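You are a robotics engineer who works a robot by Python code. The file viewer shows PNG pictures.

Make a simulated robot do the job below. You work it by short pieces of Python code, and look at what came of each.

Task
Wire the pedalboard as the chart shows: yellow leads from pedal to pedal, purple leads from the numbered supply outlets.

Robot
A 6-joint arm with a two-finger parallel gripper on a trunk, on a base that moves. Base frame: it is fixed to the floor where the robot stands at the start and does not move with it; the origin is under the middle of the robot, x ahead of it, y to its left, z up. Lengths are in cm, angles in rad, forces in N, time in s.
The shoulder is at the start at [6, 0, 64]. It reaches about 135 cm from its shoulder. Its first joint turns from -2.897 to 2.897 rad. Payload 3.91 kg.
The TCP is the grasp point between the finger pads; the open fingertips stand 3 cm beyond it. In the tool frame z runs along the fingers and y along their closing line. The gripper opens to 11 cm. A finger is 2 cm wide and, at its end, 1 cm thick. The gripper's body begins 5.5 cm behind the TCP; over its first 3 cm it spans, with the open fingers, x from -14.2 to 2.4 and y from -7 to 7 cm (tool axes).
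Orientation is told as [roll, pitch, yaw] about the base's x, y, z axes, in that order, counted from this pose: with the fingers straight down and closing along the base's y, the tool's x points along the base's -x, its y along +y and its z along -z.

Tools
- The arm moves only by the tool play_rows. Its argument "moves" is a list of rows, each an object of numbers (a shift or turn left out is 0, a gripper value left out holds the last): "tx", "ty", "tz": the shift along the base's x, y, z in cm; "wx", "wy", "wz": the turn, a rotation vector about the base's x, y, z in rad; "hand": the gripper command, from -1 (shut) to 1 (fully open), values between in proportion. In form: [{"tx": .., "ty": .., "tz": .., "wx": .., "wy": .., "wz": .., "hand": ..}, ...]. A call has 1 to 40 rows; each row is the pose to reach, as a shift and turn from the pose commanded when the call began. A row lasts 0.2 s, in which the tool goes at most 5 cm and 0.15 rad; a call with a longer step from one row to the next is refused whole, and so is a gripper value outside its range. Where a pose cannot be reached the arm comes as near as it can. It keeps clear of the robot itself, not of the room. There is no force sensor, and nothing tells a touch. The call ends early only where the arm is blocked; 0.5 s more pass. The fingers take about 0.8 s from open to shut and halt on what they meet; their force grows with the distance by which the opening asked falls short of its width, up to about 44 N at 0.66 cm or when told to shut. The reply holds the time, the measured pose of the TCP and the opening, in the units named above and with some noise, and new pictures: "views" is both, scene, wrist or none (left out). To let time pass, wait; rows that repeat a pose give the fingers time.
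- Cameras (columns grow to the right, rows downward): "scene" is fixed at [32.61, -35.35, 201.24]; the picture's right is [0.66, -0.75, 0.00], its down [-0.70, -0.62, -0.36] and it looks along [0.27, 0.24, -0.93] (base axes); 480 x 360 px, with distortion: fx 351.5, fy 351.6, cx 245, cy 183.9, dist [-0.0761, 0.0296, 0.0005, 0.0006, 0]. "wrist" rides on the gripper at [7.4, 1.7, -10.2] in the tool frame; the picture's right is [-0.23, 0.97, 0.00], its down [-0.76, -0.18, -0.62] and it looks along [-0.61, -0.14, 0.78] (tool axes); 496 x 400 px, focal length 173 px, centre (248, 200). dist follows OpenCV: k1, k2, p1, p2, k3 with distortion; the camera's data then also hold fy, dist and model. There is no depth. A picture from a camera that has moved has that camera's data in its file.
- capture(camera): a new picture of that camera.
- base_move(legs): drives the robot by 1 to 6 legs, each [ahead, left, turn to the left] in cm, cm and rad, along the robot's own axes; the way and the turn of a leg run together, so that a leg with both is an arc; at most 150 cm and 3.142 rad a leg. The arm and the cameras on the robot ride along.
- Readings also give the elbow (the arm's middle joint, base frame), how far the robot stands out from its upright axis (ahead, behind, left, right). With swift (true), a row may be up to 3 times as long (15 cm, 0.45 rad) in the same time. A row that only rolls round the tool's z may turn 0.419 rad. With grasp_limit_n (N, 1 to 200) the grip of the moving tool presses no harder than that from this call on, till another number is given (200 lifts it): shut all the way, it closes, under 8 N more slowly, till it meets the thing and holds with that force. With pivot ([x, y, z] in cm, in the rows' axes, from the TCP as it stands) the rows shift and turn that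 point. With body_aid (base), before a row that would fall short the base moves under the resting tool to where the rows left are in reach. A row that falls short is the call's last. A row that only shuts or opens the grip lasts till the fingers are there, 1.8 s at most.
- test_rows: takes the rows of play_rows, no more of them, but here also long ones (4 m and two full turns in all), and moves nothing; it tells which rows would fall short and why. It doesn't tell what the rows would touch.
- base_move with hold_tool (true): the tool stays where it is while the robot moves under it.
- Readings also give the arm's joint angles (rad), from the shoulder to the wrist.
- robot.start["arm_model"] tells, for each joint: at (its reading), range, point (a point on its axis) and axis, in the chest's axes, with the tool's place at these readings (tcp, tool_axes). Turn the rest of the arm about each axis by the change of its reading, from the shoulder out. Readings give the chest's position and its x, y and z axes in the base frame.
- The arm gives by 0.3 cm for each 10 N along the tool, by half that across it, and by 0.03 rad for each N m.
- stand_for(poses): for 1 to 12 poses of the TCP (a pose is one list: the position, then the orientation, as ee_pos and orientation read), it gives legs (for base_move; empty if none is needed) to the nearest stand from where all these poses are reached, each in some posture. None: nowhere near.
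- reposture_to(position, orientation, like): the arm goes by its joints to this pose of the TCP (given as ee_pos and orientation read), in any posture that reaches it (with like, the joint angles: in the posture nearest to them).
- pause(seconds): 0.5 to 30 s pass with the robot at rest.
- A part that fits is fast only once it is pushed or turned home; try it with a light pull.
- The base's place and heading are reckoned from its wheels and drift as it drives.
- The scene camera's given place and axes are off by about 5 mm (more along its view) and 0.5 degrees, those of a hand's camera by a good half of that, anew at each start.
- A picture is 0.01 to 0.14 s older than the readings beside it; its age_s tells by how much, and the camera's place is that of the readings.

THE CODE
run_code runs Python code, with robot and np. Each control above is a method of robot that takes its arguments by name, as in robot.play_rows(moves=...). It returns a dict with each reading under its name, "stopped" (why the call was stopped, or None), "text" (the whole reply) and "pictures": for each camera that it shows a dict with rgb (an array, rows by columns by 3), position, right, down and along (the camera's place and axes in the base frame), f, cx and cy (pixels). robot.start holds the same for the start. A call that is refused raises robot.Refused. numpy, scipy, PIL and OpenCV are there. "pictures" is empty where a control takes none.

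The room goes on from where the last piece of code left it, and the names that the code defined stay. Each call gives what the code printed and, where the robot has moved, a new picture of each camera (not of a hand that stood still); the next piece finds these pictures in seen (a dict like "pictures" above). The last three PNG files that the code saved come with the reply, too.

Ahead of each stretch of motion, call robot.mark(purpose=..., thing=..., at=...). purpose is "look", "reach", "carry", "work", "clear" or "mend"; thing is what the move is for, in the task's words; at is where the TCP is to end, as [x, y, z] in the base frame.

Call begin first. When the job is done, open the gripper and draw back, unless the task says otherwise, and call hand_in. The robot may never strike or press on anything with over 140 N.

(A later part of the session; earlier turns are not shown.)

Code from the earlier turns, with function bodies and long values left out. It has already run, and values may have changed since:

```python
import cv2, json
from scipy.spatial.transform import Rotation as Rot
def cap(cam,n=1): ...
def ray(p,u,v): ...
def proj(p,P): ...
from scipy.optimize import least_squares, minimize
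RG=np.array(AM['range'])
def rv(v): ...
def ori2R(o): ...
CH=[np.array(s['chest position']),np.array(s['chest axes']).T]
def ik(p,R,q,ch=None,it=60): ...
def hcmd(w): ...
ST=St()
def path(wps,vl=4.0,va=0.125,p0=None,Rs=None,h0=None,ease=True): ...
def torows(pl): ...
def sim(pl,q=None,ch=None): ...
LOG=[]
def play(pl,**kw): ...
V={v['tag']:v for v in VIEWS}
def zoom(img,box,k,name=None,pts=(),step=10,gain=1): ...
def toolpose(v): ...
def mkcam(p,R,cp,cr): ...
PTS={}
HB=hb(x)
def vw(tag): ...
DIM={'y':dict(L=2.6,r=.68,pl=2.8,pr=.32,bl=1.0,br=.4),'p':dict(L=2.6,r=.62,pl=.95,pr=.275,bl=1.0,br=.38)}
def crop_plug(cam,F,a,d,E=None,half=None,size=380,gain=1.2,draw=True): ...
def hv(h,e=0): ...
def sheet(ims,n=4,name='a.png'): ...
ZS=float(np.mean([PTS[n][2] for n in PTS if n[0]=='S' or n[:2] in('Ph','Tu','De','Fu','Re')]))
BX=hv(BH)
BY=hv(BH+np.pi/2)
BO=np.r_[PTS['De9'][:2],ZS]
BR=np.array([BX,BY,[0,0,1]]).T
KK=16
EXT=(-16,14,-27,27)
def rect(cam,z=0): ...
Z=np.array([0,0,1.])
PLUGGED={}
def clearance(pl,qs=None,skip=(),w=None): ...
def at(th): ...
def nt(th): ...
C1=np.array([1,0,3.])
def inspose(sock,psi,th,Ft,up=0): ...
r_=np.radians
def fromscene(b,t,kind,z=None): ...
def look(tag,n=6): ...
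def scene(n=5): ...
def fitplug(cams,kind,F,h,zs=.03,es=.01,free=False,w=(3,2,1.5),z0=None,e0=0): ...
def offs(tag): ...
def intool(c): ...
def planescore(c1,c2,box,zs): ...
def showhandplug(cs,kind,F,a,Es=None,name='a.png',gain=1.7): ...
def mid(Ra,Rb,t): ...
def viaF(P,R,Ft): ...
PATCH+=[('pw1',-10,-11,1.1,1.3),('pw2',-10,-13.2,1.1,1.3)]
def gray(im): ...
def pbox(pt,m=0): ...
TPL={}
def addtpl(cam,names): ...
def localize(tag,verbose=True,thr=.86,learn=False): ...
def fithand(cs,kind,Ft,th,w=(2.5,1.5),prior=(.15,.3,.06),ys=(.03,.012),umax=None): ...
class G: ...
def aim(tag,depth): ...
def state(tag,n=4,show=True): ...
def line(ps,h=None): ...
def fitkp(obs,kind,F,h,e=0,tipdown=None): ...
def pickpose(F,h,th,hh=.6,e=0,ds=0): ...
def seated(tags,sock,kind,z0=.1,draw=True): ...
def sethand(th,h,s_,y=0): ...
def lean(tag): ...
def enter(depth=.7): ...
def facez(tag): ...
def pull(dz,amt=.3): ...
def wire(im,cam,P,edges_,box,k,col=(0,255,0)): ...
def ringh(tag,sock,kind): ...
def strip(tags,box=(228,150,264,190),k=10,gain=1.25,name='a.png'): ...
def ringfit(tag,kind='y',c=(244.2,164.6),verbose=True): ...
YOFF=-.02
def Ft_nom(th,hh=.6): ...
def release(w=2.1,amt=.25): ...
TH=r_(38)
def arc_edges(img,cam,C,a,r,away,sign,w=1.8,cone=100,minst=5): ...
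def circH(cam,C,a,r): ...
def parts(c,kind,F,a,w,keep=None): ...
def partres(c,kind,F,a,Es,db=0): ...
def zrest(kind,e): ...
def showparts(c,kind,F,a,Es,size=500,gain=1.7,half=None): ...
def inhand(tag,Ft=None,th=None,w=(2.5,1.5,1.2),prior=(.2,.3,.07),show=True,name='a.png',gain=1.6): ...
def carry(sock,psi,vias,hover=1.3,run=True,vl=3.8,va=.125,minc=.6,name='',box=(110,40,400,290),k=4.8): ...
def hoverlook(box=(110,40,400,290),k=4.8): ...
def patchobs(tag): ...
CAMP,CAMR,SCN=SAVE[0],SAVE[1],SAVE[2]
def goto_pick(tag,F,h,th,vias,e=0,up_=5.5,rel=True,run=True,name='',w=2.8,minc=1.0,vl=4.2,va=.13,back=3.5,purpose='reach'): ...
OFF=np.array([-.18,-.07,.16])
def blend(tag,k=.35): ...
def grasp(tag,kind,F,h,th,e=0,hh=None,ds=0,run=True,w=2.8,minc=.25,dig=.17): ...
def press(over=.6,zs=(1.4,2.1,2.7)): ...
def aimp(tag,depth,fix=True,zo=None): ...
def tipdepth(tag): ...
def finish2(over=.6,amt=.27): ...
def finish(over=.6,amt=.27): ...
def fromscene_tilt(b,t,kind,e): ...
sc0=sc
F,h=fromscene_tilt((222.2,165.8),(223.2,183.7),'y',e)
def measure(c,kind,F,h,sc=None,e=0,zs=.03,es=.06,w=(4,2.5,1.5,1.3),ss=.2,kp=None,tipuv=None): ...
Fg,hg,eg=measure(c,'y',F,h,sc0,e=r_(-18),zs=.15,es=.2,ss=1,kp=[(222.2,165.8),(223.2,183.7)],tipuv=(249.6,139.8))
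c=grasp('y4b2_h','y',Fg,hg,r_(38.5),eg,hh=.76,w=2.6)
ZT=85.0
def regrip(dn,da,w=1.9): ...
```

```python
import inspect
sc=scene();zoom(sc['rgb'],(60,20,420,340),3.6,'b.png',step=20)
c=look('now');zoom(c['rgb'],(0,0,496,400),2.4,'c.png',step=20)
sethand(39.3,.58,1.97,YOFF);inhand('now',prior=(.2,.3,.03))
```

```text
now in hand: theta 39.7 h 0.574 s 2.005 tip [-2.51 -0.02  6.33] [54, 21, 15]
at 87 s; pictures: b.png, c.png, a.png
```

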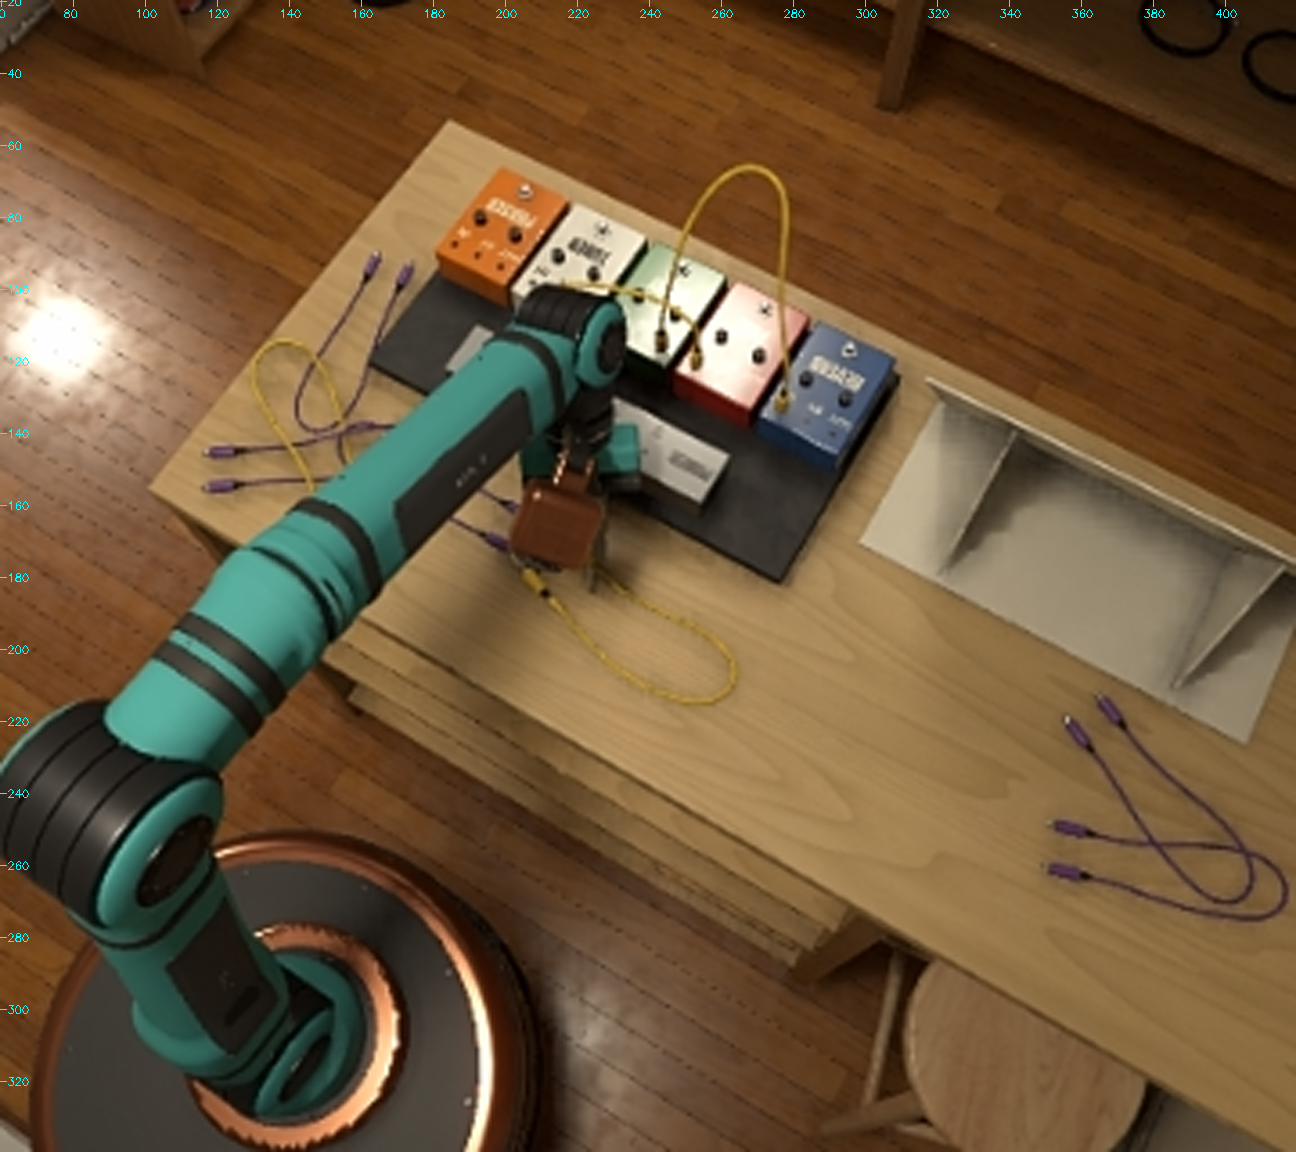

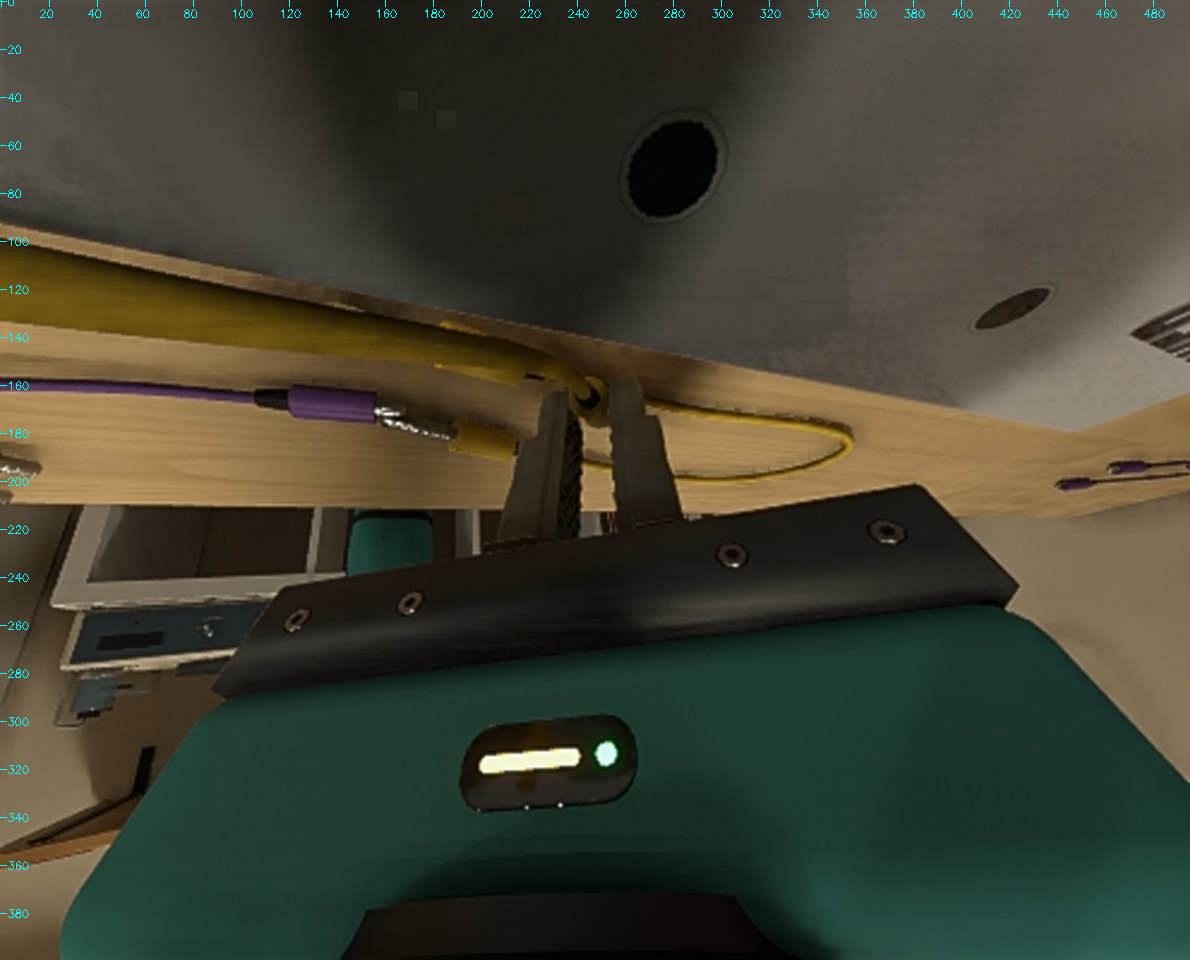

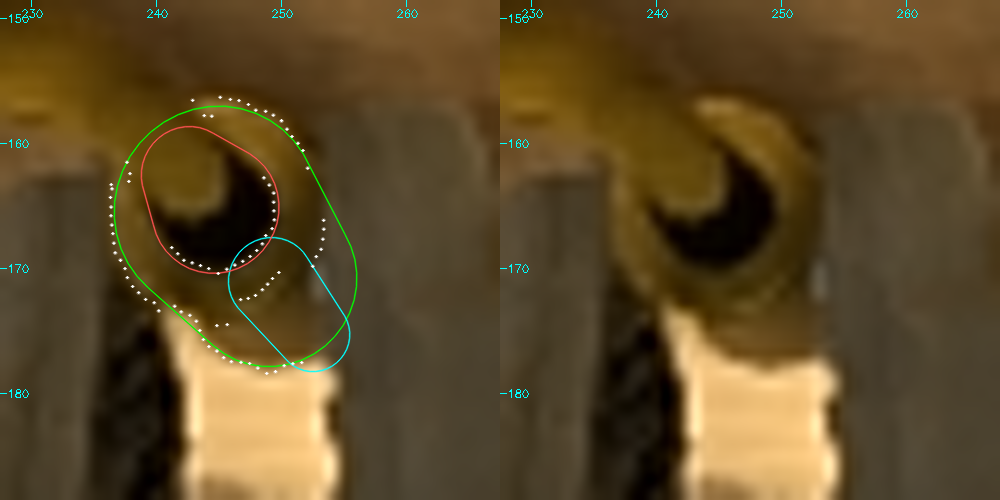

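```python
sethand(39.5,.575,2.0,YOFF)
Fn=ST.p+OFF+ST.R@G.Ft;print(Fn,PTS['TuO'],PTS['FuI'])
vias=[(Fn+[-.2,0,2.5],0.),(Fn+[1,.5,7],.1),((70,5,97.5),.45),((80,8.5,98.5),.85),(PTS['TuO']+Z*5.5+[-.8,0,0],1.)]
carry('TuO',r_(22),vias,run=False,name='yellow plug into TUNER OUT')
```

```text
[62.44  1.79 85.94] [81.67 20.46 91.34] [84.27  6.94 91.3 ]
15 rows; ik 0.02 [0.] q [-0.24  0.08  0.    1.72  0.15  0.66  2.91] [-0.24  0.09  0.    1.78  0.17  0.59  2.89] max [0.3  1.71 2.92] dq 0.13 
 [(4.31, 'housing', 'supply', 13), (4.73, 'tip', 'knobs', 13), (4.75, 'tip', 'pedals', 13), (5.34, 'tip', 'plugDeO', 10)] plug (1.22, 'pedals') 
 seated [(0.75, 'tip', 'pedals', 0), (1.94, 'housing', 'supply', 0), (2.22, 'tip', 'knobs', 0), (2.61, 'finger', 'pedals', 0), (4.3, 'finger', 'knobs', 0)]
at 87 s; pictures: scene, wrist
```

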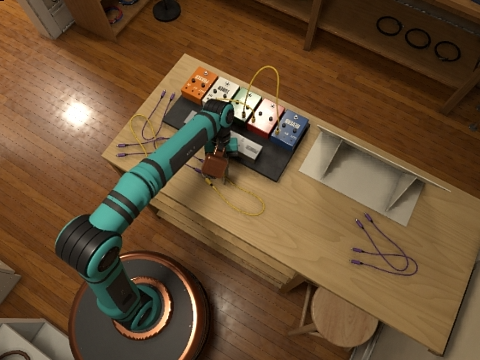

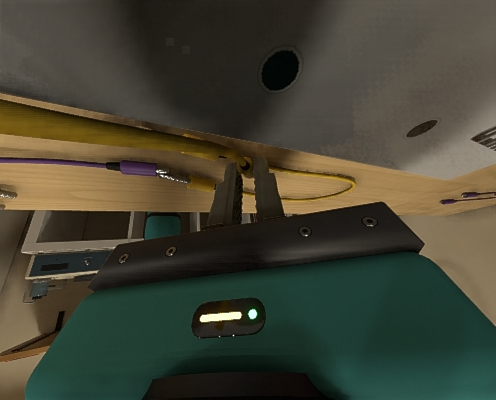

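```python
vias=[(Fn+[-.1,0,2.2],0.),(Fn+[1,1,6.5],.08),((69,8.5,97.2),.45),((77.5,16.8,98.3),.87),(PTS['TuO']+Z*5.6+[-.7,-.5,0],1.)]
carry('TuO',r_(23.5),vias,name='yellow plug into TUNER OUT',vl=3.4)
```

```text
14 rows; ik 0.01 [0.] q [-0.23  0.08  0.    1.72  0.18  0.67  2.86] [-0.23  0.09  0.    1.78  0.2   0.6   2.83] max [0.3  1.71 2.86] dq 0.14 
 [(4.27, 'housing', 'supply', 12), (4.69, 'tip', 'knobs', 12), (4.75, 'tip', 'pedals', 12), (5.34, 'finger', 'supply', 0)] plug (1.22, 'pedals') 
 seated [(0.75, 'tip', 'pedals', 0), (1.85, 'housing', 'supply', 0), (2.18, 'tip', 'knobs', 0), (2.6, 'finger', 'pedals', 0), (4.24, 'finger', 'knobs', 0)]
t 90.2 pos [79.82, 19.96, 98.97] err [-0.29  0.16 -0.05] rot err(deg) [-0.2   0.13 -0.08] grip 1.2 q [-0.23  0.07  0.    1.72  0.17  0.67  2.87] stopped None
loc TuO_i 16 pts, median err 0.08 corr [-0.04 -0.18 -0.06] [-0.04  0.   -0.02] actual-cmd [-0.37 -0.07 -0.06] [-0.21  0.03 -0.18]
TuO_i in hand: theta 39.7 h 0.587 s 1.924 tip [-2.47 -0.02  6.26] [52, 22, 17]
at 90 s; pictures: scene, wrist, a.png, b.png, c.png
```

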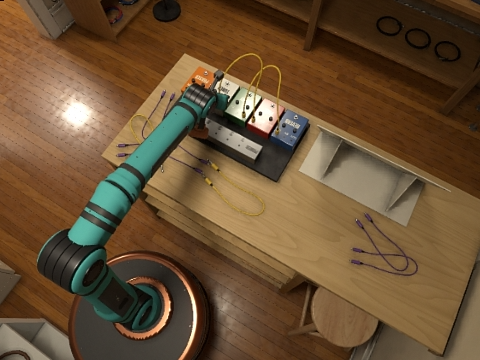

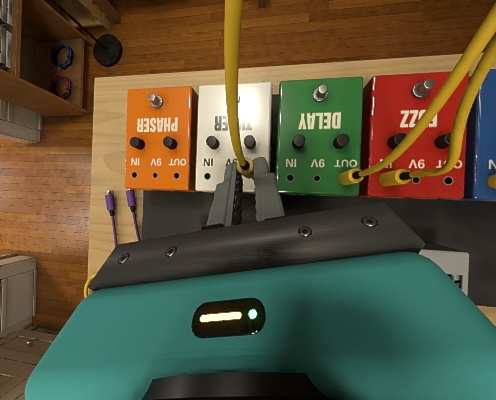

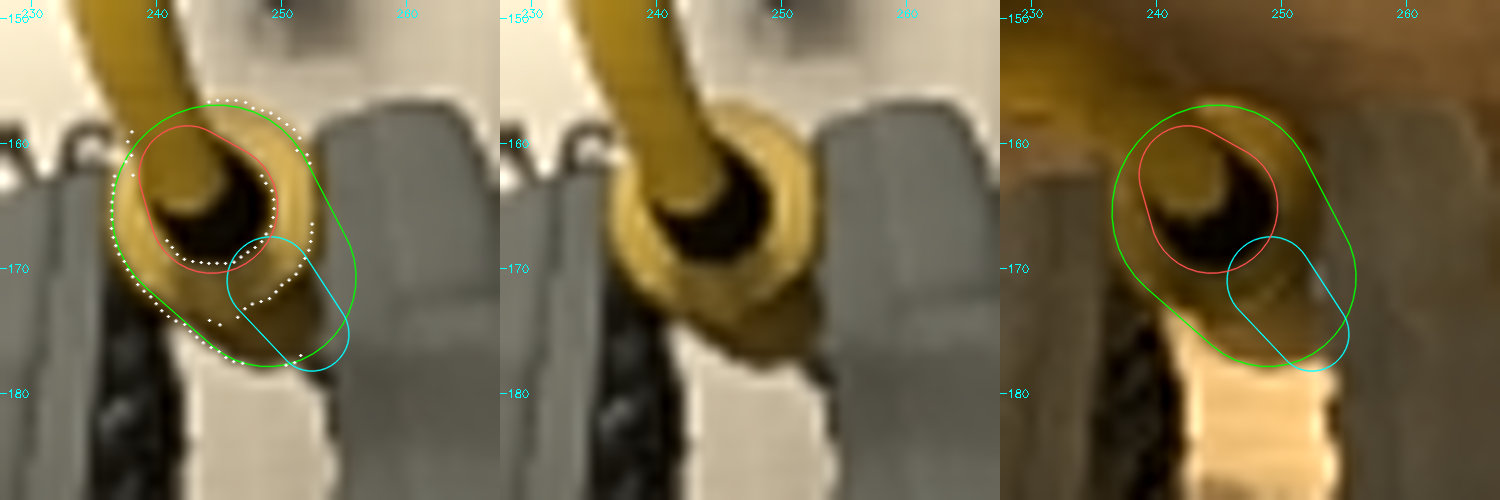

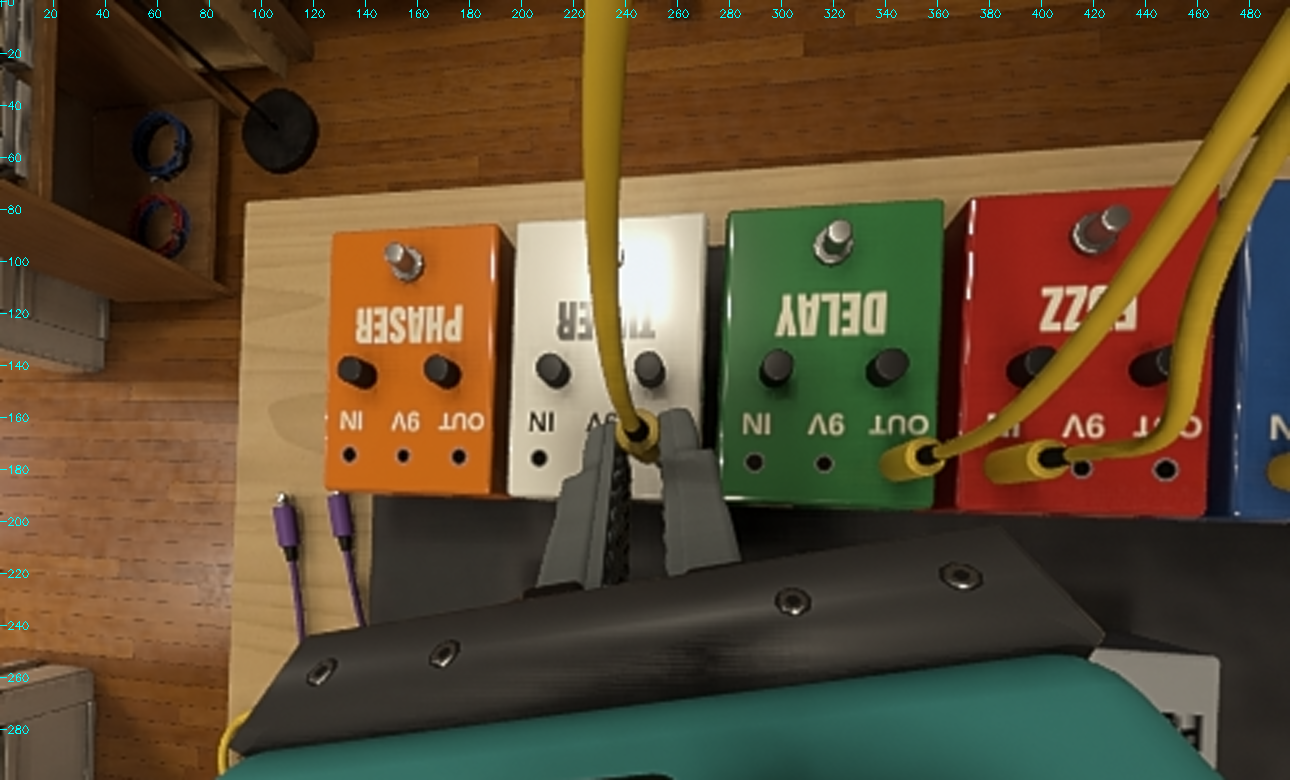

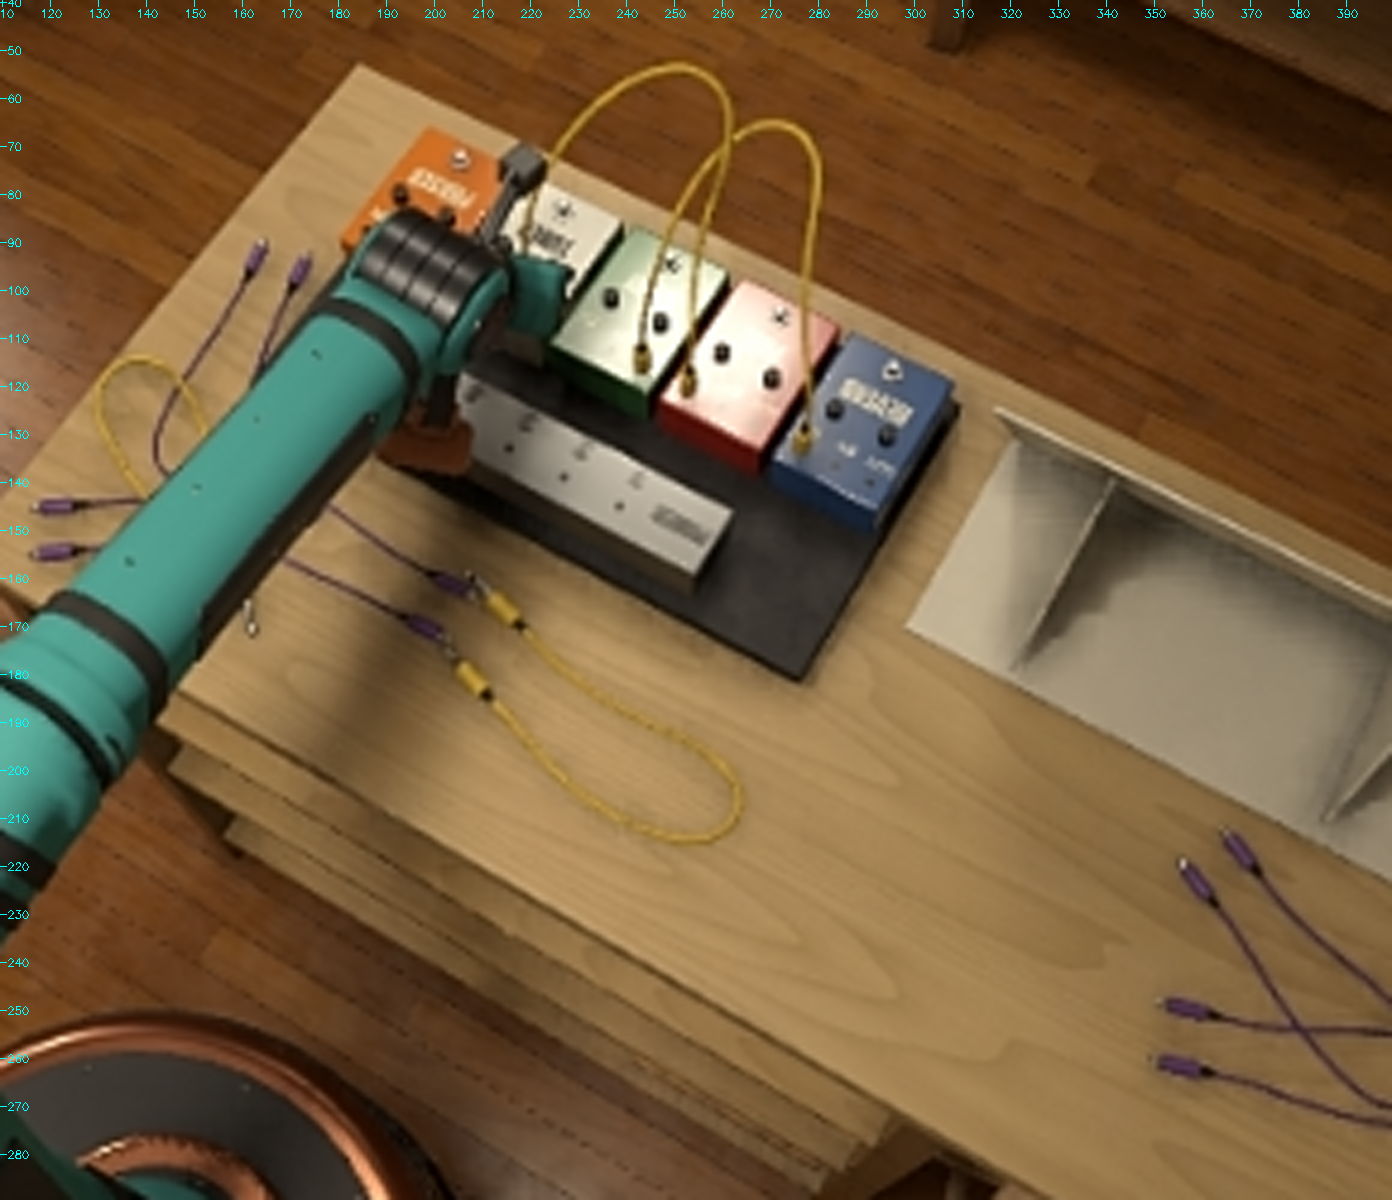

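```python
sethand(39.6,.585,1.95,YOFF)
finish()
```

```text
tip-socket at hover [-0.03  0.09  1.18]
t 91.6 pos [79.84, 19.62, 96.95] err [-0.28 -0.06  0.01] rot err(deg) [ 0.09  0.11 -0.06] grip 1.2 q [-0.23  0.08  0.    1.75  0.2   0.64  2.84] stopped None
loc TuO_j 16 pts, median err 0.09 corr [-0.01 -0.07  0.06] [ 0.02 -0.04  0.07] actual-cmd [-0.34 -0.14  0.11] [ 0.09  0.1  -0.01]
TuO_j tip-socket [ 0.03 -0.03 -0.71] face over top 2.09
held back by 0.17
t 92.8 pos [79.93, 19.48, 95.0] err [-0.19 -0.2   0.76] rot err(deg) [ 0.33 -0.35  0.15] grip 1.19 q [-0.23  0.08  0.    1.79  0.22  0.59  2.82] stopped None
loc TuO_k 18 pts, median err 0.07 corr [-0.07 -0.04 -0.01] [-0.03  0.01 -0.05] actual-cmd [-0.36 -0.15  0.71] [ 0.26 -0.37  0.06]
TuO_k tip-socket [ 0.05 -0.02 -2.79] face over top 0.01
pressed: deflection 0.6
TuO_k [244.3  164.6    4.99] [244.72 165.18   8.47] ring in tool [ 1.   -0.02  2.11] ring over top 2.67
t 93.5 pos [79.98, 19.5, 95.03] err [-0.14 -0.18 -0.07] rot err(deg) [ 0.02  0.27 -0.06] grip 1.19 q [-0.23  0.09  0.    1.78  0.21  0.6   2.83] stopped None
loc TuO_m 18 pts, median err 0.09 corr [-0.08 -0.02 -0.07] [-0.03  0.01  0.06] actual-cmd [-0.31 -0.13 -0.12] [0.04 0.27 0.01]
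TuO_m tip-socket [ 0.04 -0.02 -2.78] face over top 0.02
pull: plug rose by 0.008 of 0.27
at 93 s; pictures: scene, wrist, a.png
```

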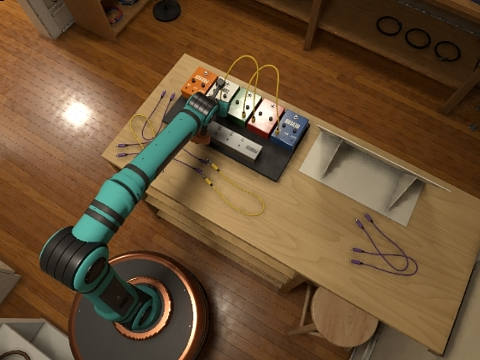

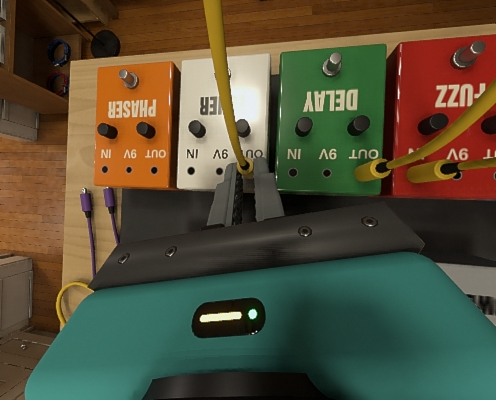

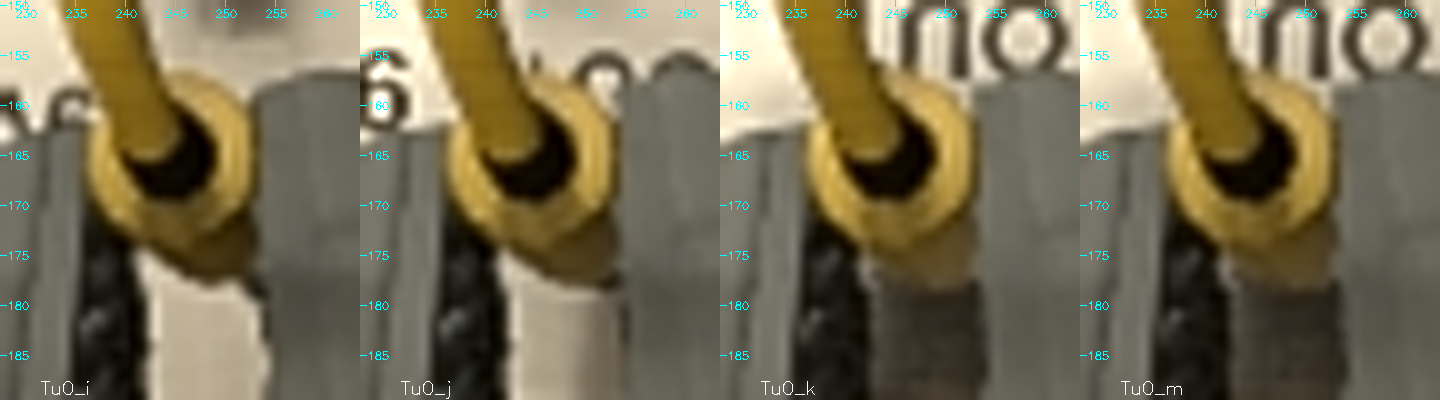

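```python
PLUGGED['TuO']='y'
print(RG, HB)
def feas(F,h,e,th=TH,ch=None):
    pg,Rg=pickpose(F,h,th,.6,e);best=None
    for q7 in(-2,0,2):
        q,er=ik(pg,Rg,[0,.1,0,1.7,0,1.2,q7],ch)
        if er<.1: return q
    return None
for F in [(62,8,85.9),(64,16,85.9)]:
  for e in(0,-10,-20,-30):
    print(F,e,[h for h in range(120,270,5) if feas(np.array(F),r_(h),r_(e)) is None])
```

```text
[[-2.86  2.86]
 [-1.47  2.06]
 [ 0.    0.  ]
 [ 0.03  2.57]
 [-2.86  2.86]
 [-2.01  2.01]
 [-3.    3.  ]] [[-11.18  -4.71 -11.18]
 [-13.26  -5.09  -6.89]
 [-12.12   0.47 -11.18]
 [-14.2    0.09  -6.89]
 [ -9.66  -4.43 -10.41]
 [-11.74  -4.81  -6.13]
 [-10.6    0.74 -10.41]
 [-12.68   0.36  -6.13]]
(62, 8, 85.9) 0 [165, 170, 175, 180, 185, 190, 195, 200, 205, 210]
(62, 8, 85.9) -10 [180, 185, 190, 195]
(62, 8, 85.9) -20 [180, 185, 190, 195]
(62, 8, 85.9) -30 [180, 185, 190, 195]
(64, 16, 85.9) 0 [165, 170, 175, 180, 185, 190, 195, 200, 205, 210, 215, 220, 225]
(64, 16, 85.9) -10 [190, 195, 200, 205]
(64, 16, 85.9) -20 [190, 195, 200, 205]
(64, 16, 85.9) -30 [190, 195, 200, 205]
at 93 s; pictures: none, as the robot has not moved
```

```python
def insq(sock,psi,th=r_(39),s=1.95,h=.6,sign=-1,ch=None):
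    Ft=C1+h*nt(th)+s*at(th);p,R=inspose(sock,psi,th,Ft,0);q,e=ik(p,R,[0,.1,0,1.7,0,.6,2.7*sign],ch);return q,e,clearance([(p,R,hcmd(2.1))])
for sock,ps in(('FuO',(-10,-8,-6,0,5,11)),('PhI',(5,11,15,19))):
    for psi in ps:
        q,e,cl=insq(sock,r_(psi));print(sock,psi,q,e.round(2),[c[:3] for c in cl[:4]])
print('DeO th46',insq('DeO',r_(20),r_(46),1.8,.6,1)[2][:3], insq('DeO',r_(20),r_(40),1.64,.6,1)[2][:3])
sc=scene(8);zoom(sc['rgb'],(180,140,280,225),12,'a.png',step=5)
```

```text
FuO -10 [-0.06  0.11  0.    1.76 -0.25  0.62 -2.75] 0.0 [(0.32, 'housing', 'supply'), (0.67, 'tip', 'pedals'), (1.27, 'tip', 'plugReI'), (1.89, 'tip', 'knobs')]
FuO -8 [-0.05  0.11  0.    1.76 -0.21  0.61 -2.82] 0.01 [(0.42, 'housing', 'supply'), (0.67, 'tip', 'pedals'), (1.26, 'tip', 'plugReI'), (1.95, 'tip', 'knobs')]
FuO -6 [-0.04  0.11  0.    1.76 -0.16  0.61 -2.89] 0.01 [(0.5, 'housing', 'supply'), (0.67, 'tip', 'pedals'), (1.26, 'tip', 'plugReI'), (1.95, 'finger', 'plugReI')]
FuO 0 [-0.02  0.1   0.    1.76 -0.02  0.59 -3.  ] 3.13 [(0.67, 'tip', 'pedals'), (0.83, 'housing', 'supply'), (1.28, 'tip', 'plugReI'), (1.69, 'finger', 'plugReI')]
FuO 5 [-0.    0.1   0.    1.76  0.1   0.6  -3.  ] 8.62 [(0.67, 'tip', 'pedals'), (1.28, 'housing', 'supply'), (1.34, 'tip', 'plugReI'), (1.49, 'finger', 'plugReI')]
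FuO 11 [ 0.02  0.11  0.    1.76  0.23  0.62 -3.  ] 14.98 [(0.67, 'tip', 'pedals'), (1.27, 'finger', 'plugReI'), (1.35, 'tip', 'plugReI'), (1.79, 'housing', 'supply')]
PhI 5 [-0.54  0.15  0.    1.7  -0.44  0.7  -2.44] 0.0 [(0.71, 'tip', 'pedals'), (2.51, 'tip', 'knobs'), (2.64, 'finger', 'pedals'), (4.64, 'finger', 'knobs')]
PhI 11 [-0.52  0.14  0.    1.72 -0.34  0.66 -2.62] 0.0 [(0.71, 'tip', 'pedals'), (2.57, 'tip', 'knobs'), (2.67, 'finger', 'pedals'), (4.69, 'finger', 'knobs')]
PhI 15 [-0.5   0.14  0.    1.72 -0.26  0.63 -2.75] 0.0 [(0.71, 'tip', 'pedals'), (2.43, 'tip', 'knobs'), (2.63, 'finger', 'pedals'), (4.54, 'finger', 'knobs')]
PhI 19 [-0.49  0.13  0.    1.73 -0.17  0.61 -2.88] 0.0 [(0.71, 'tip', 'pedals'), (2.3, 'tip', 'knobs'), (2.59, 'finger', 'pedals'), (4.38, 'finger', 'knobs')]
DeO th46 [(0.36, 'tip', 'pedals', 0), (0.45, 'tip', 'plugDeO', 0), (0.89, 'finger', 'plugFuI', 0)] [(0.36, 'tip', 'pedals', 0), (0.45, 'tip', 'plugDeO', 0), (0.84, 'finger', 'plugFuI', 0)]
at 93 s; pictures: a.png
```

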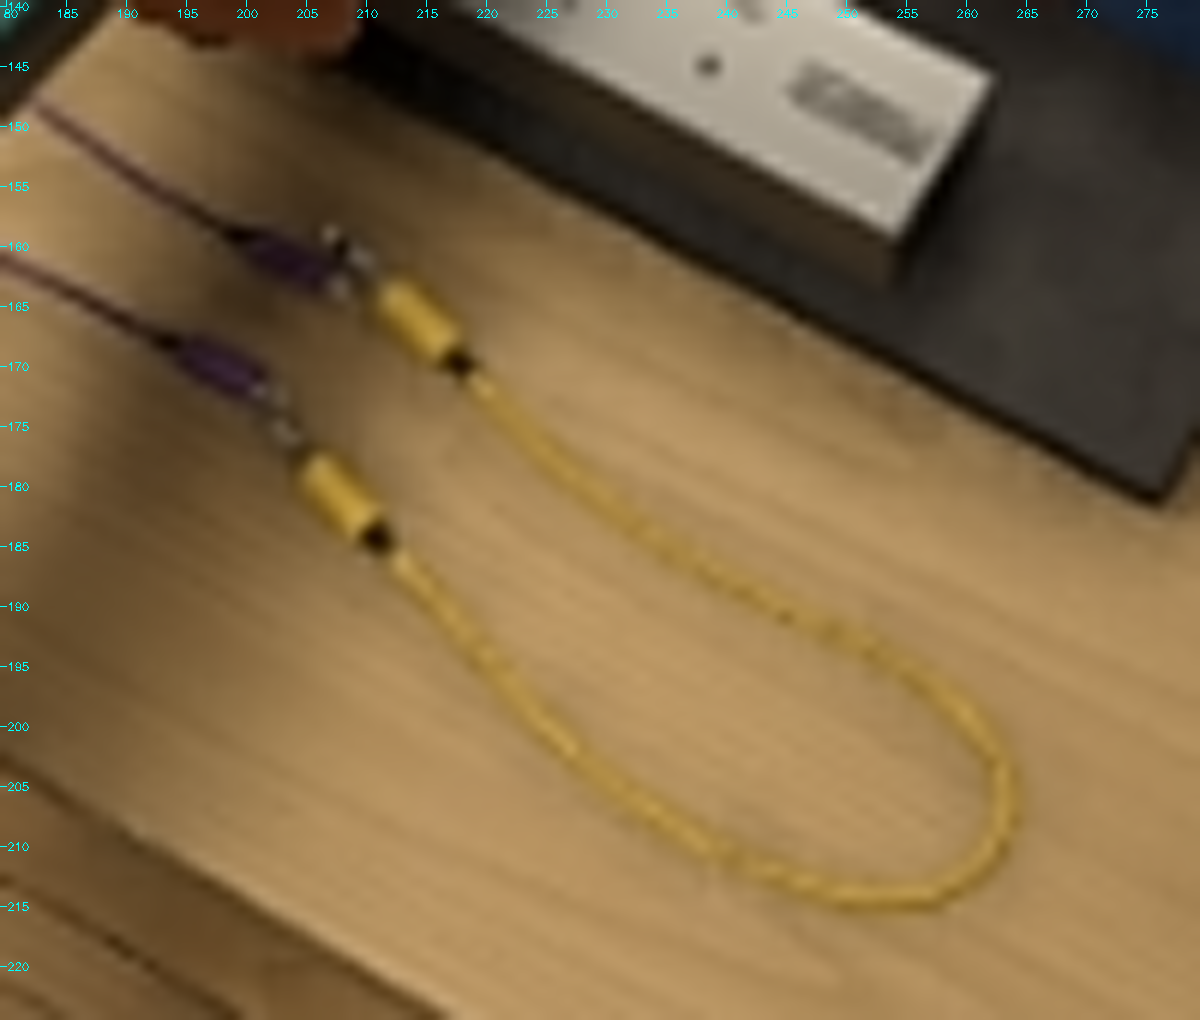

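```python
sv=dict(PLUGGED);PLUGGED.clear()
for t in V:
    if t[-2:] in('_k','_j') or '_k' in t:
        p,R=V[t]['tp'];cl=[c[:3] for c in clearance([(p,R,hcmd(1.3))]) if c[1] in('housing','palm','bracket')][:3]
        print(t,np.degrees(np.arctan2(R[1,0],R[0,0])).round(1),np.degrees(np.arcsin(R[2,0])).round(1),p,np.degrees(offs(t)[1]),cl)
for th in(36,37.5,39):
    for psi in(-6,0,6,11): print(th,psi,[c[:3] for c in insq('DeI',r_(psi),r_(th))[2] if c[1]=='housing'][:2])
PLUGGED.update(sv)
```

```text
y3a_j 13.0 40.8 [83.98 -3.14 96.52] [-0.31  0.1  -0.24] [(2.59, 'housing', 'supply'), (6.12, 'housing', 'board'), (6.95, 'housing', 'table')]
y3a_k 12.9 41.7 [83.96 -3.15 94.9 ] [-0.08 -0.69 -0.29] [(1.72, 'housing', 'supply'), (4.34, 'housing', 'board'), (5.11, 'housing', 'table')]
DeO_j 17.0 45.5 [81.43 10.19 96.68] [-0.1   0.4  -0.01] [(1.89, 'housing', 'supply'), (5.02, 'housing', 'board'), (5.87, 'housing', 'table')]
DeO_k 16.7 42.6 [81.4  10.11 95.29] [-0.61  3.27 -0.02] [(2.01, 'housing', 'supply'), (4.46, 'housing', 'board'), (5.24, 'housing', 'table')]
FuI_j 14.0 38.0 [82.33  6.42 97.17] [0.04 0.08 0.04] [(3.46, 'housing', 'supply'), (7.42, 'housing', 'board'), (8.35, 'housing', 'table')]
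FuI_k 14.1 39.0 [82.26  6.38 94.95] [ 0.19 -0.92  0.  ] [(2.01, 'housing', 'supply'), (5.01, 'housing', 'board'), (5.86, 'housing', 'table')]
TuO_j 23.2 39.7 [79.79 19.54 97.05] [ 0.09  0.1  -0.01] [(2.78, 'housing', 'supply'), (6.8, 'housing', 'board'), (7.79, 'housing', 'table')]
TuO_k 23.3 40.2 [79.76 19.53 94.95] [ 0.26 -0.37  0.06] [(1.78, 'housing', 'supply'), (4.64, 'housing', 'board'), (5.56, 'housing', 'table')]
36 -6 [(1.35, 'housing', 'supply'), (5.8, 'housing', 'board')]
36 0 [(1.55, 'housing', 'supply'), (5.86, 'housing', 'board')]
36 6 [(1.95, 'housing', 'supply'), (5.89, 'housing', 'board')]
36 11 [(2.28, 'housing', 'supply'), (5.9, 'housing', 'board')]
37.5 -6 [(0.94, 'housing', 'supply'), (5.35, 'housing', 'board')]
37.5 0 [(1.19, 'housing', 'supply'), (5.43, 'housing', 'board')]
37.5 6 [(1.65, 'housing', 'supply'), (5.46, 'housing', 'board')]
37.5 11 [(2.02, 'housing', 'supply'), (5.47, 'housing', 'board')]
39 -6 [(0.53, 'housing', 'supply'), (4.9, 'housing', 'board')]
39 0 [(0.84, 'housing', 'supply'), (5.0, 'housing', 'board')]
39 6 [(1.38, 'housing', 'supply'), (5.04, 'housing', 'board')]
39 11 [(1.79, 'housing', 'supply'), (5.04, 'housing', 'board')]
at 93 s; pictures: none, as the robot has not moved
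```

```python
c=cap('wrist',1);print(c['r'],c.keys())
print(SCN.keys(),BO,BX,BY,BR)
print([ (l[2]['robot x, y, heading'],l[2]['chest position'],l[2]['chest axes'][0]) for l in LOG[-8:]])
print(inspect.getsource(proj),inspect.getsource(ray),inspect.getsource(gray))
print({k:len(v) for k,v in TPL.items()})
```

```text
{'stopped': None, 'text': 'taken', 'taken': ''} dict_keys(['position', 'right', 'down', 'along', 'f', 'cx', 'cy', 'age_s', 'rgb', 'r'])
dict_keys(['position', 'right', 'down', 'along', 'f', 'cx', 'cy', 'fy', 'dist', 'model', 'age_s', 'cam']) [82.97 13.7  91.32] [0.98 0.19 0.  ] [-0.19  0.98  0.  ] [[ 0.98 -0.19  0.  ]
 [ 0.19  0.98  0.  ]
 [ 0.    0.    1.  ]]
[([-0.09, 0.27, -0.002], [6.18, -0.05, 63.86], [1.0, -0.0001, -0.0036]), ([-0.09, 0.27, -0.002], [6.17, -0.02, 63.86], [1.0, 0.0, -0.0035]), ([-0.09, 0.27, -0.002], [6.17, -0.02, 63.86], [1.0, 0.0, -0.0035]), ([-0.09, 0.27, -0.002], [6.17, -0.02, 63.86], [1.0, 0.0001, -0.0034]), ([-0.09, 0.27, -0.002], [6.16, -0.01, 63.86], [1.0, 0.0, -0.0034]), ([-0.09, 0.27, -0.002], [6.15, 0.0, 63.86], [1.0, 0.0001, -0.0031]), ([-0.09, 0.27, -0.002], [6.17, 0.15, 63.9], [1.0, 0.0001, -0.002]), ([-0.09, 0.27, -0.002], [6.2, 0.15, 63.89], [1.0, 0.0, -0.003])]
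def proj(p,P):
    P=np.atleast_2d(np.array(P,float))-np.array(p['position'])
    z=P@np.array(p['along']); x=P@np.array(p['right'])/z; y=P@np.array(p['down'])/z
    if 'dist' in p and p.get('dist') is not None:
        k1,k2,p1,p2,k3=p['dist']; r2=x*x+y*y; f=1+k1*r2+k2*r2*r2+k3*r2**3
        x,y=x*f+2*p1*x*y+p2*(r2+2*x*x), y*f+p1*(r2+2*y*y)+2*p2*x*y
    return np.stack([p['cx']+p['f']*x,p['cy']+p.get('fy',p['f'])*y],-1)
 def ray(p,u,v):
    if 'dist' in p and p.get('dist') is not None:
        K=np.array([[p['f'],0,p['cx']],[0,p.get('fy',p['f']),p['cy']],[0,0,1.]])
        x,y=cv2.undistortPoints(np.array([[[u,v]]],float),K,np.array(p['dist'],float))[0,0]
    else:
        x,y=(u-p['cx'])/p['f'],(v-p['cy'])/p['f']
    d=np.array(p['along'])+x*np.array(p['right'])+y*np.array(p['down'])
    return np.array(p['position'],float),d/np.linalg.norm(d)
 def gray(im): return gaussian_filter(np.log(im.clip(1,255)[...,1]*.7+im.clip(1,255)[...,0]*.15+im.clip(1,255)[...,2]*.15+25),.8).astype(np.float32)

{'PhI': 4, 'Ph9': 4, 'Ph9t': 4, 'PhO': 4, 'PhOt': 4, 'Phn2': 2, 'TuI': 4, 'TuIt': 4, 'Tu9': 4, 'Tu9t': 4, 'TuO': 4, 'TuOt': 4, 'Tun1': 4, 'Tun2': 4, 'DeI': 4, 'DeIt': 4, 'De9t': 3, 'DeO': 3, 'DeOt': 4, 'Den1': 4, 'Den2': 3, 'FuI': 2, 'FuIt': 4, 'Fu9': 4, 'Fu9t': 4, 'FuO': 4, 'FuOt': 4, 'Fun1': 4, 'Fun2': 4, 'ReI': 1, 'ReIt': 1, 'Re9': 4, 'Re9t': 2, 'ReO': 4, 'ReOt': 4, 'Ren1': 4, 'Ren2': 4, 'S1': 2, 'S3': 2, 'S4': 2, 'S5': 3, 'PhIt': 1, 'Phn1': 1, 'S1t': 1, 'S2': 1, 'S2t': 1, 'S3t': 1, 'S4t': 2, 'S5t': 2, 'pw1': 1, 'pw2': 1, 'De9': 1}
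at 93 s; pictures: none, as the robot has not moved
```

```python
def Rz(a): return rv([0,0,a])
def B2W(x,y,z): return BO+BX*x+BY*y+Z*(z-ZS)
def W2B(P): b=(np.array(P)-BO)@BR;b[...,2]+=ZS;return b
def drive(legs,**kw):
    global CH
    b0=np.array(ST.last['robot x, y, heading']);r=robot.base_move(legs=legs,**kw);b1=np.array(r['robot x, y, heading'])
    Rd=Rz(b1[2]-b0[2]);tf=lambda P:Rd@(P-[b0[0],b0[1],0])+[b1[0],b1[1],0]
    CH=[tf(CH[0]),Rd@CH[1]]
    if not kw.get('hold_tool'): ST.p,ST.R=tf(ST.p),Rd@ST.R
    ST.q=np.array(r['joint angles']);ST.last=r;LOG.append((ST.p.copy(),ST.R.copy(),{k:v for k,v in r.items() if k!='pictures'}))
    print(r['text']);print('err',np.array(r['ee_pos'])-ST.p,np.degrees(Rot.from_matrix(ori2R(r['orientation'])@ST.R.T).as_rotvec()),'CH',CH[0]);return r
def reworld(Rd,t):
    global BO,BX,BY,BR
    BO=Rd@BO+t;BX=Rd@BX;BY=Rd@BY;BR=Rd@BR
    for k in PTS: PTS[k]=Rd@PTS[k]+t
    SCN['position']=Rd@np.array(SCN['position'])+t
    for k in('right','down','along'): SCN[k]=Rd@np.array(SCN[k])
    global WT
    WT=(Rd@WT[0],Rd@WT[1]+t)
WT=(np.eye(3),np.zeros(3))
def matches(cam,m,thr):
    im,uv=rect(cam);g=gray(im);out=[]
    for pt in PATCH:
        sl,r,c=pbox(pt,m);u=uv[sl]
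        if pt[0] not in TPL or min(sl[0].start,sl[1].start)<0 or sl[0].stop>g.shape[0] or sl[1].stop>g.shape[1] or u.min()<1 or u[...,0].max()>494 or u[...,1].max()>398: continue
        M=np.max([cv2.matchTemplate(g[sl],t,cv2.TM_CCOEFF_NORMED) for t in TPL[pt[0]]],0);i,j=np.unravel_index(M.argmax(),M.shape)
        if M[i,j]<thr or min(i,j)==0 or max(i,j)==2*m: continue
        di=(M[i-1,j]-M[i+1,j])/(2*(M[i-1,j]-2*M[i,j]+M[i+1,j]));dj=(M[i,j-1]-M[i,j+1])/(2*(M[i,j-1]-2*M[i,j]+M[i,j+1]))
        P=BO+(EXT[1]-r/KK)*BX+(EXT[3]-c/KK)*BY;out.append((pt[0],P,proj(cam,P-(i+di-m)/KK*BX-(j+dj-m)/KK*BY)[0],M[i,j]))
    return out
def register(tag,m=22,thr=.84,apply=True,syaw=.02):
    v=V[tag];p0,Rr=toolpose(v)
    for it,mm in enumerate((m,6)):
        cam=dict(mkcam(p0,Rr,CAMP,CAMR),rgb=v['rgb']);ms=matches(cam,mm,thr)
        if len(ms)<4: print('too few',[a[0] for a in ms]);return False
        X=np.array([a[1] for a in ms]);U=np.array([a[2] for a in ms]);c0=X.mean(0)
        mk=lambda x:mkcam(p0+[0,0,x[3]],rv([x[4],x[5],0])@Rr,CAMP,CAMR);mv=lambda x:(X-c0)@Rz(x[2]).T+c0+[x[0],x[1],0]
        f=lambda x:np.r_[(proj(mk(x),mv(x))-U).ravel()/.25,x[2]/syaw,x[3]/.07,x[4:]/.0018]
        x=least_squares(f,np.zeros(6),loss='soft_l1').x;x=least_squares(f,x,loss='cauchy').x;e=np.linalg.norm(proj(mk(x),mv(x))-U,axis=1)
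        print('register',len(ms),'pts; inliers',(e<.5).sum(),'median',np.median(e).round(2),'shift',x[:2],'yaw deg',np.degrees(x[2]).round(2),'z',x[3].round(2),np.degrees(x[4:]))
        if not apply or (e<.5).sum()<4: return False
        reworld(Rz(x[2]),c0+[x[0],x[1],0]-Rz(x[2])@c0)
    v['tp']=(p0,Rr);v['cam']=mkcam(p0,Rr,CAMP,CAMR);return True
register('TuO_m',apply=False)
def leave(wps,name,w=2.8,back=3.5,run=True,vl=4.2,va=.13,minc=1.0):
    pl0,p,zt=release();pl=pl0+path([(p-zt*back,ST.R,hcmd(2.1))]+[(np.array(P,float),R,hcmd(w)) for P,R in wps],p0=p,h0=hcmd(2.1),vl=vl,va=va)
    qs,es=sim(pl);cl=clearance(pl[4:],qs[4:]);print(len(pl),'rows; ik',es.max().round(2),'q',qs[-1],cl[:4])
    t=robot.test_rows(moves=torows(pl[:40]))['text']
    if 'every row' not in t or cl[0][0]<minc or len(pl)>40: print('NOT RUN',t);return False
    if run: robot.mark(purpose='clear',thing=name,at=pl[-1][0].tolist());play(pl)
    return run
print(W2B(ST.p))
Ra=Rz(r_(12))@ST.R
leave([(B2W(-14,5,102.5),Ra)],'yellow plug in TUNER OUT')
c=look('pre_r');register('pre_r',apply=False);zoom(c['rgb'],(0,0,496,300),2.6,'b.png',step=20)
```

```text
register 18 pts; inliers 18 median 0.07 shift [0.08 0.02] yaw deg -0.07 z -0.07 [-0.03  0.  ]
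[-1.66  6.42 95.1 ]
7 rows; ik 0.0 q [-0.16 -0.12  0.    1.87  0.41  0.8   2.49] [(6.57, 'tip', 'supply', 0), (7.37, 'tip', 'plugTuO', 0), (8.41, 'finger', 'supply', 0), (8.48, 'tip', 'pedals', 0)]
t 95.5 pos [68.24, 15.99, 102.57] err [-0.04  0.03  0.07] rot err(deg) [-0.18  0.02 -0.19] grip 2.82 q [-0.16 -0.12  0.    1.87  0.4   0.8   2.49] stopped None
register 29 pts; inliers 29 median 0.17 shift [0.04 0.2 ] yaw deg -0.04 z -0.1 [-0.05 -0.04]
at 95 s; pictures: scene, wrist, b.png
```

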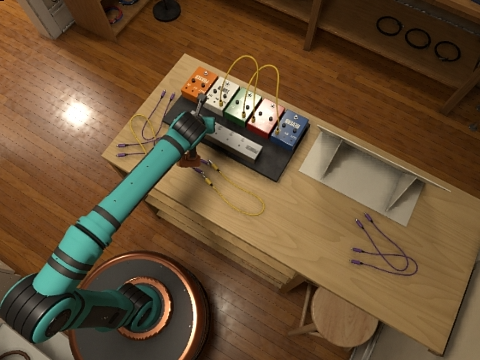

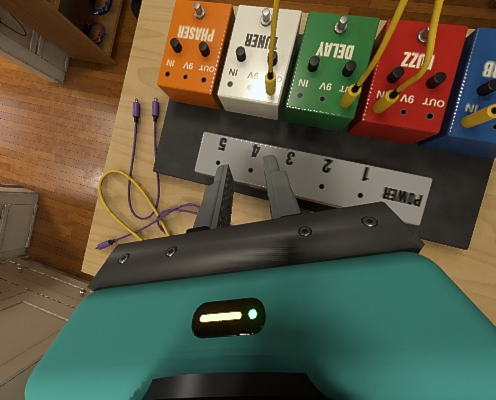

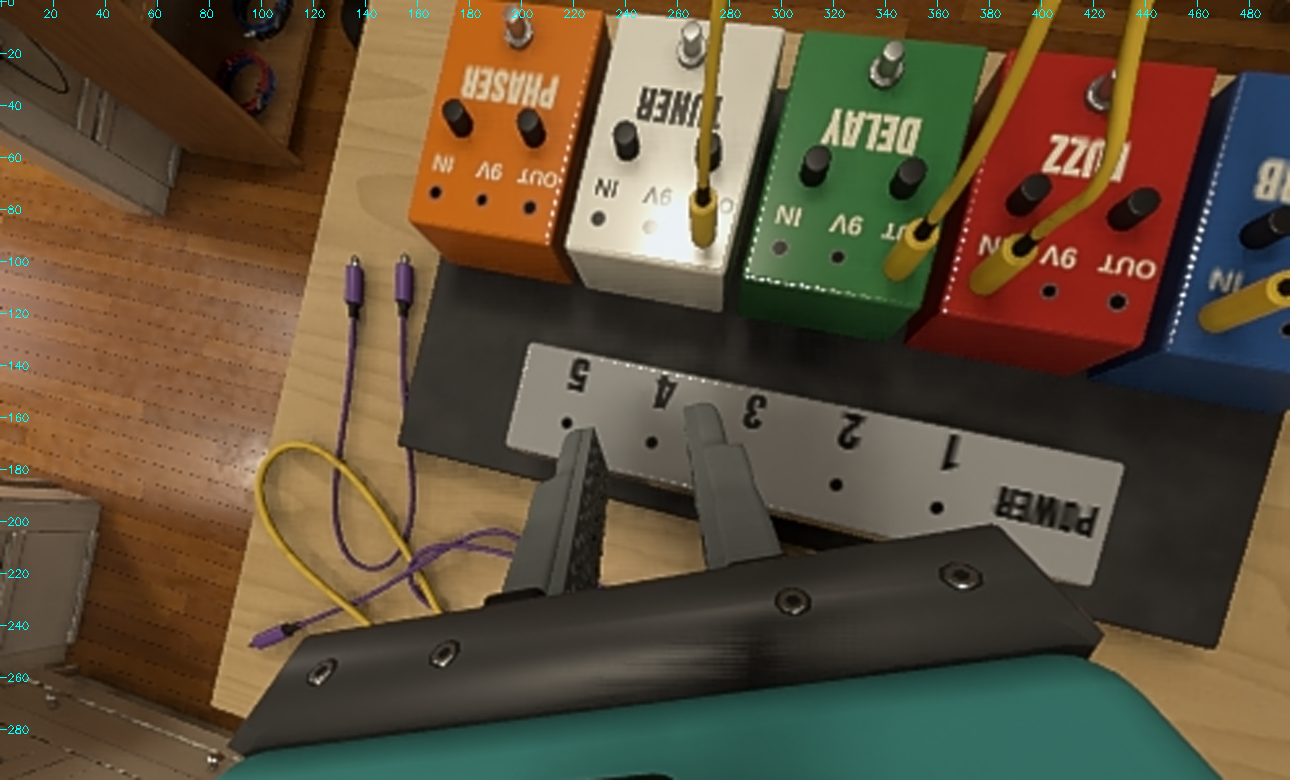

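```python
addtpl(vw('pre_r'),[]) 
F,h=fromscene((211.8,185.2),(200.5,171.3),'y')
pg,Rg=pickpose(F,h,TH);robot.mark(purpose='reach',thing='yellow lead for FUZZ OUT',at=pg.tolist())
drive([[5,-27,0]])
c=look('post_r');register('post_r');print(WT);zoom(c['rgb'],(0,0,496,300),2.6,'b.png',step=20)
sc=scene(8);zoom(sc['rgb'],(100,60,300,240),6.5,'a.png',step=10)
```

```text
len 6.85 of 6.4 F [58.18  6.63 85.6 ] heading 79.8
clock: 97.4
ee_pos: [73.15, -11.01, 102.59]
orientation: [0.001, 0.69, -2.53]
grip_width: 2.82
joint angles: [-0.161, -0.126, 0.0, 1.868, 0.403, 0.799, 2.489]
elbow: [8.17, -26.95, 123.2]
robot x, y, heading: [5.07, -26.82, -0.005]
stands out: [71.7, 30.5, 30.5, 30.5]
chest position: [11.25, -26.5, 63.99]
chest axes: [[1.0, -0.0064, -0.0023], [0.0064, 1.0, -0.0006], [0.0023, 0.0006, 1.0]]
err [-0.33  0.33  0.09] [-0.29  0.02 -0.32] CH [ 11.31 -27.11  63.89]
register 34 pts; inliers 34 median 0.16 shift [ 0.13 -0.06] yaw deg -0.06 z -0.06 [-0.    0.02]
register 34 pts; inliers 33 median 0.16 shift [-0. -0.] yaw deg -0.0 z -0.06 [0.01 0.02]
(array([[ 1.,  0.,  0.],
       [-0.,  1.,  0.],
       [ 0.,  0.,  1.]]), array([ 0.11,  0.03, -0.  ]))
at 97 s; pictures: scene, wrist, b.png, a.png
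```

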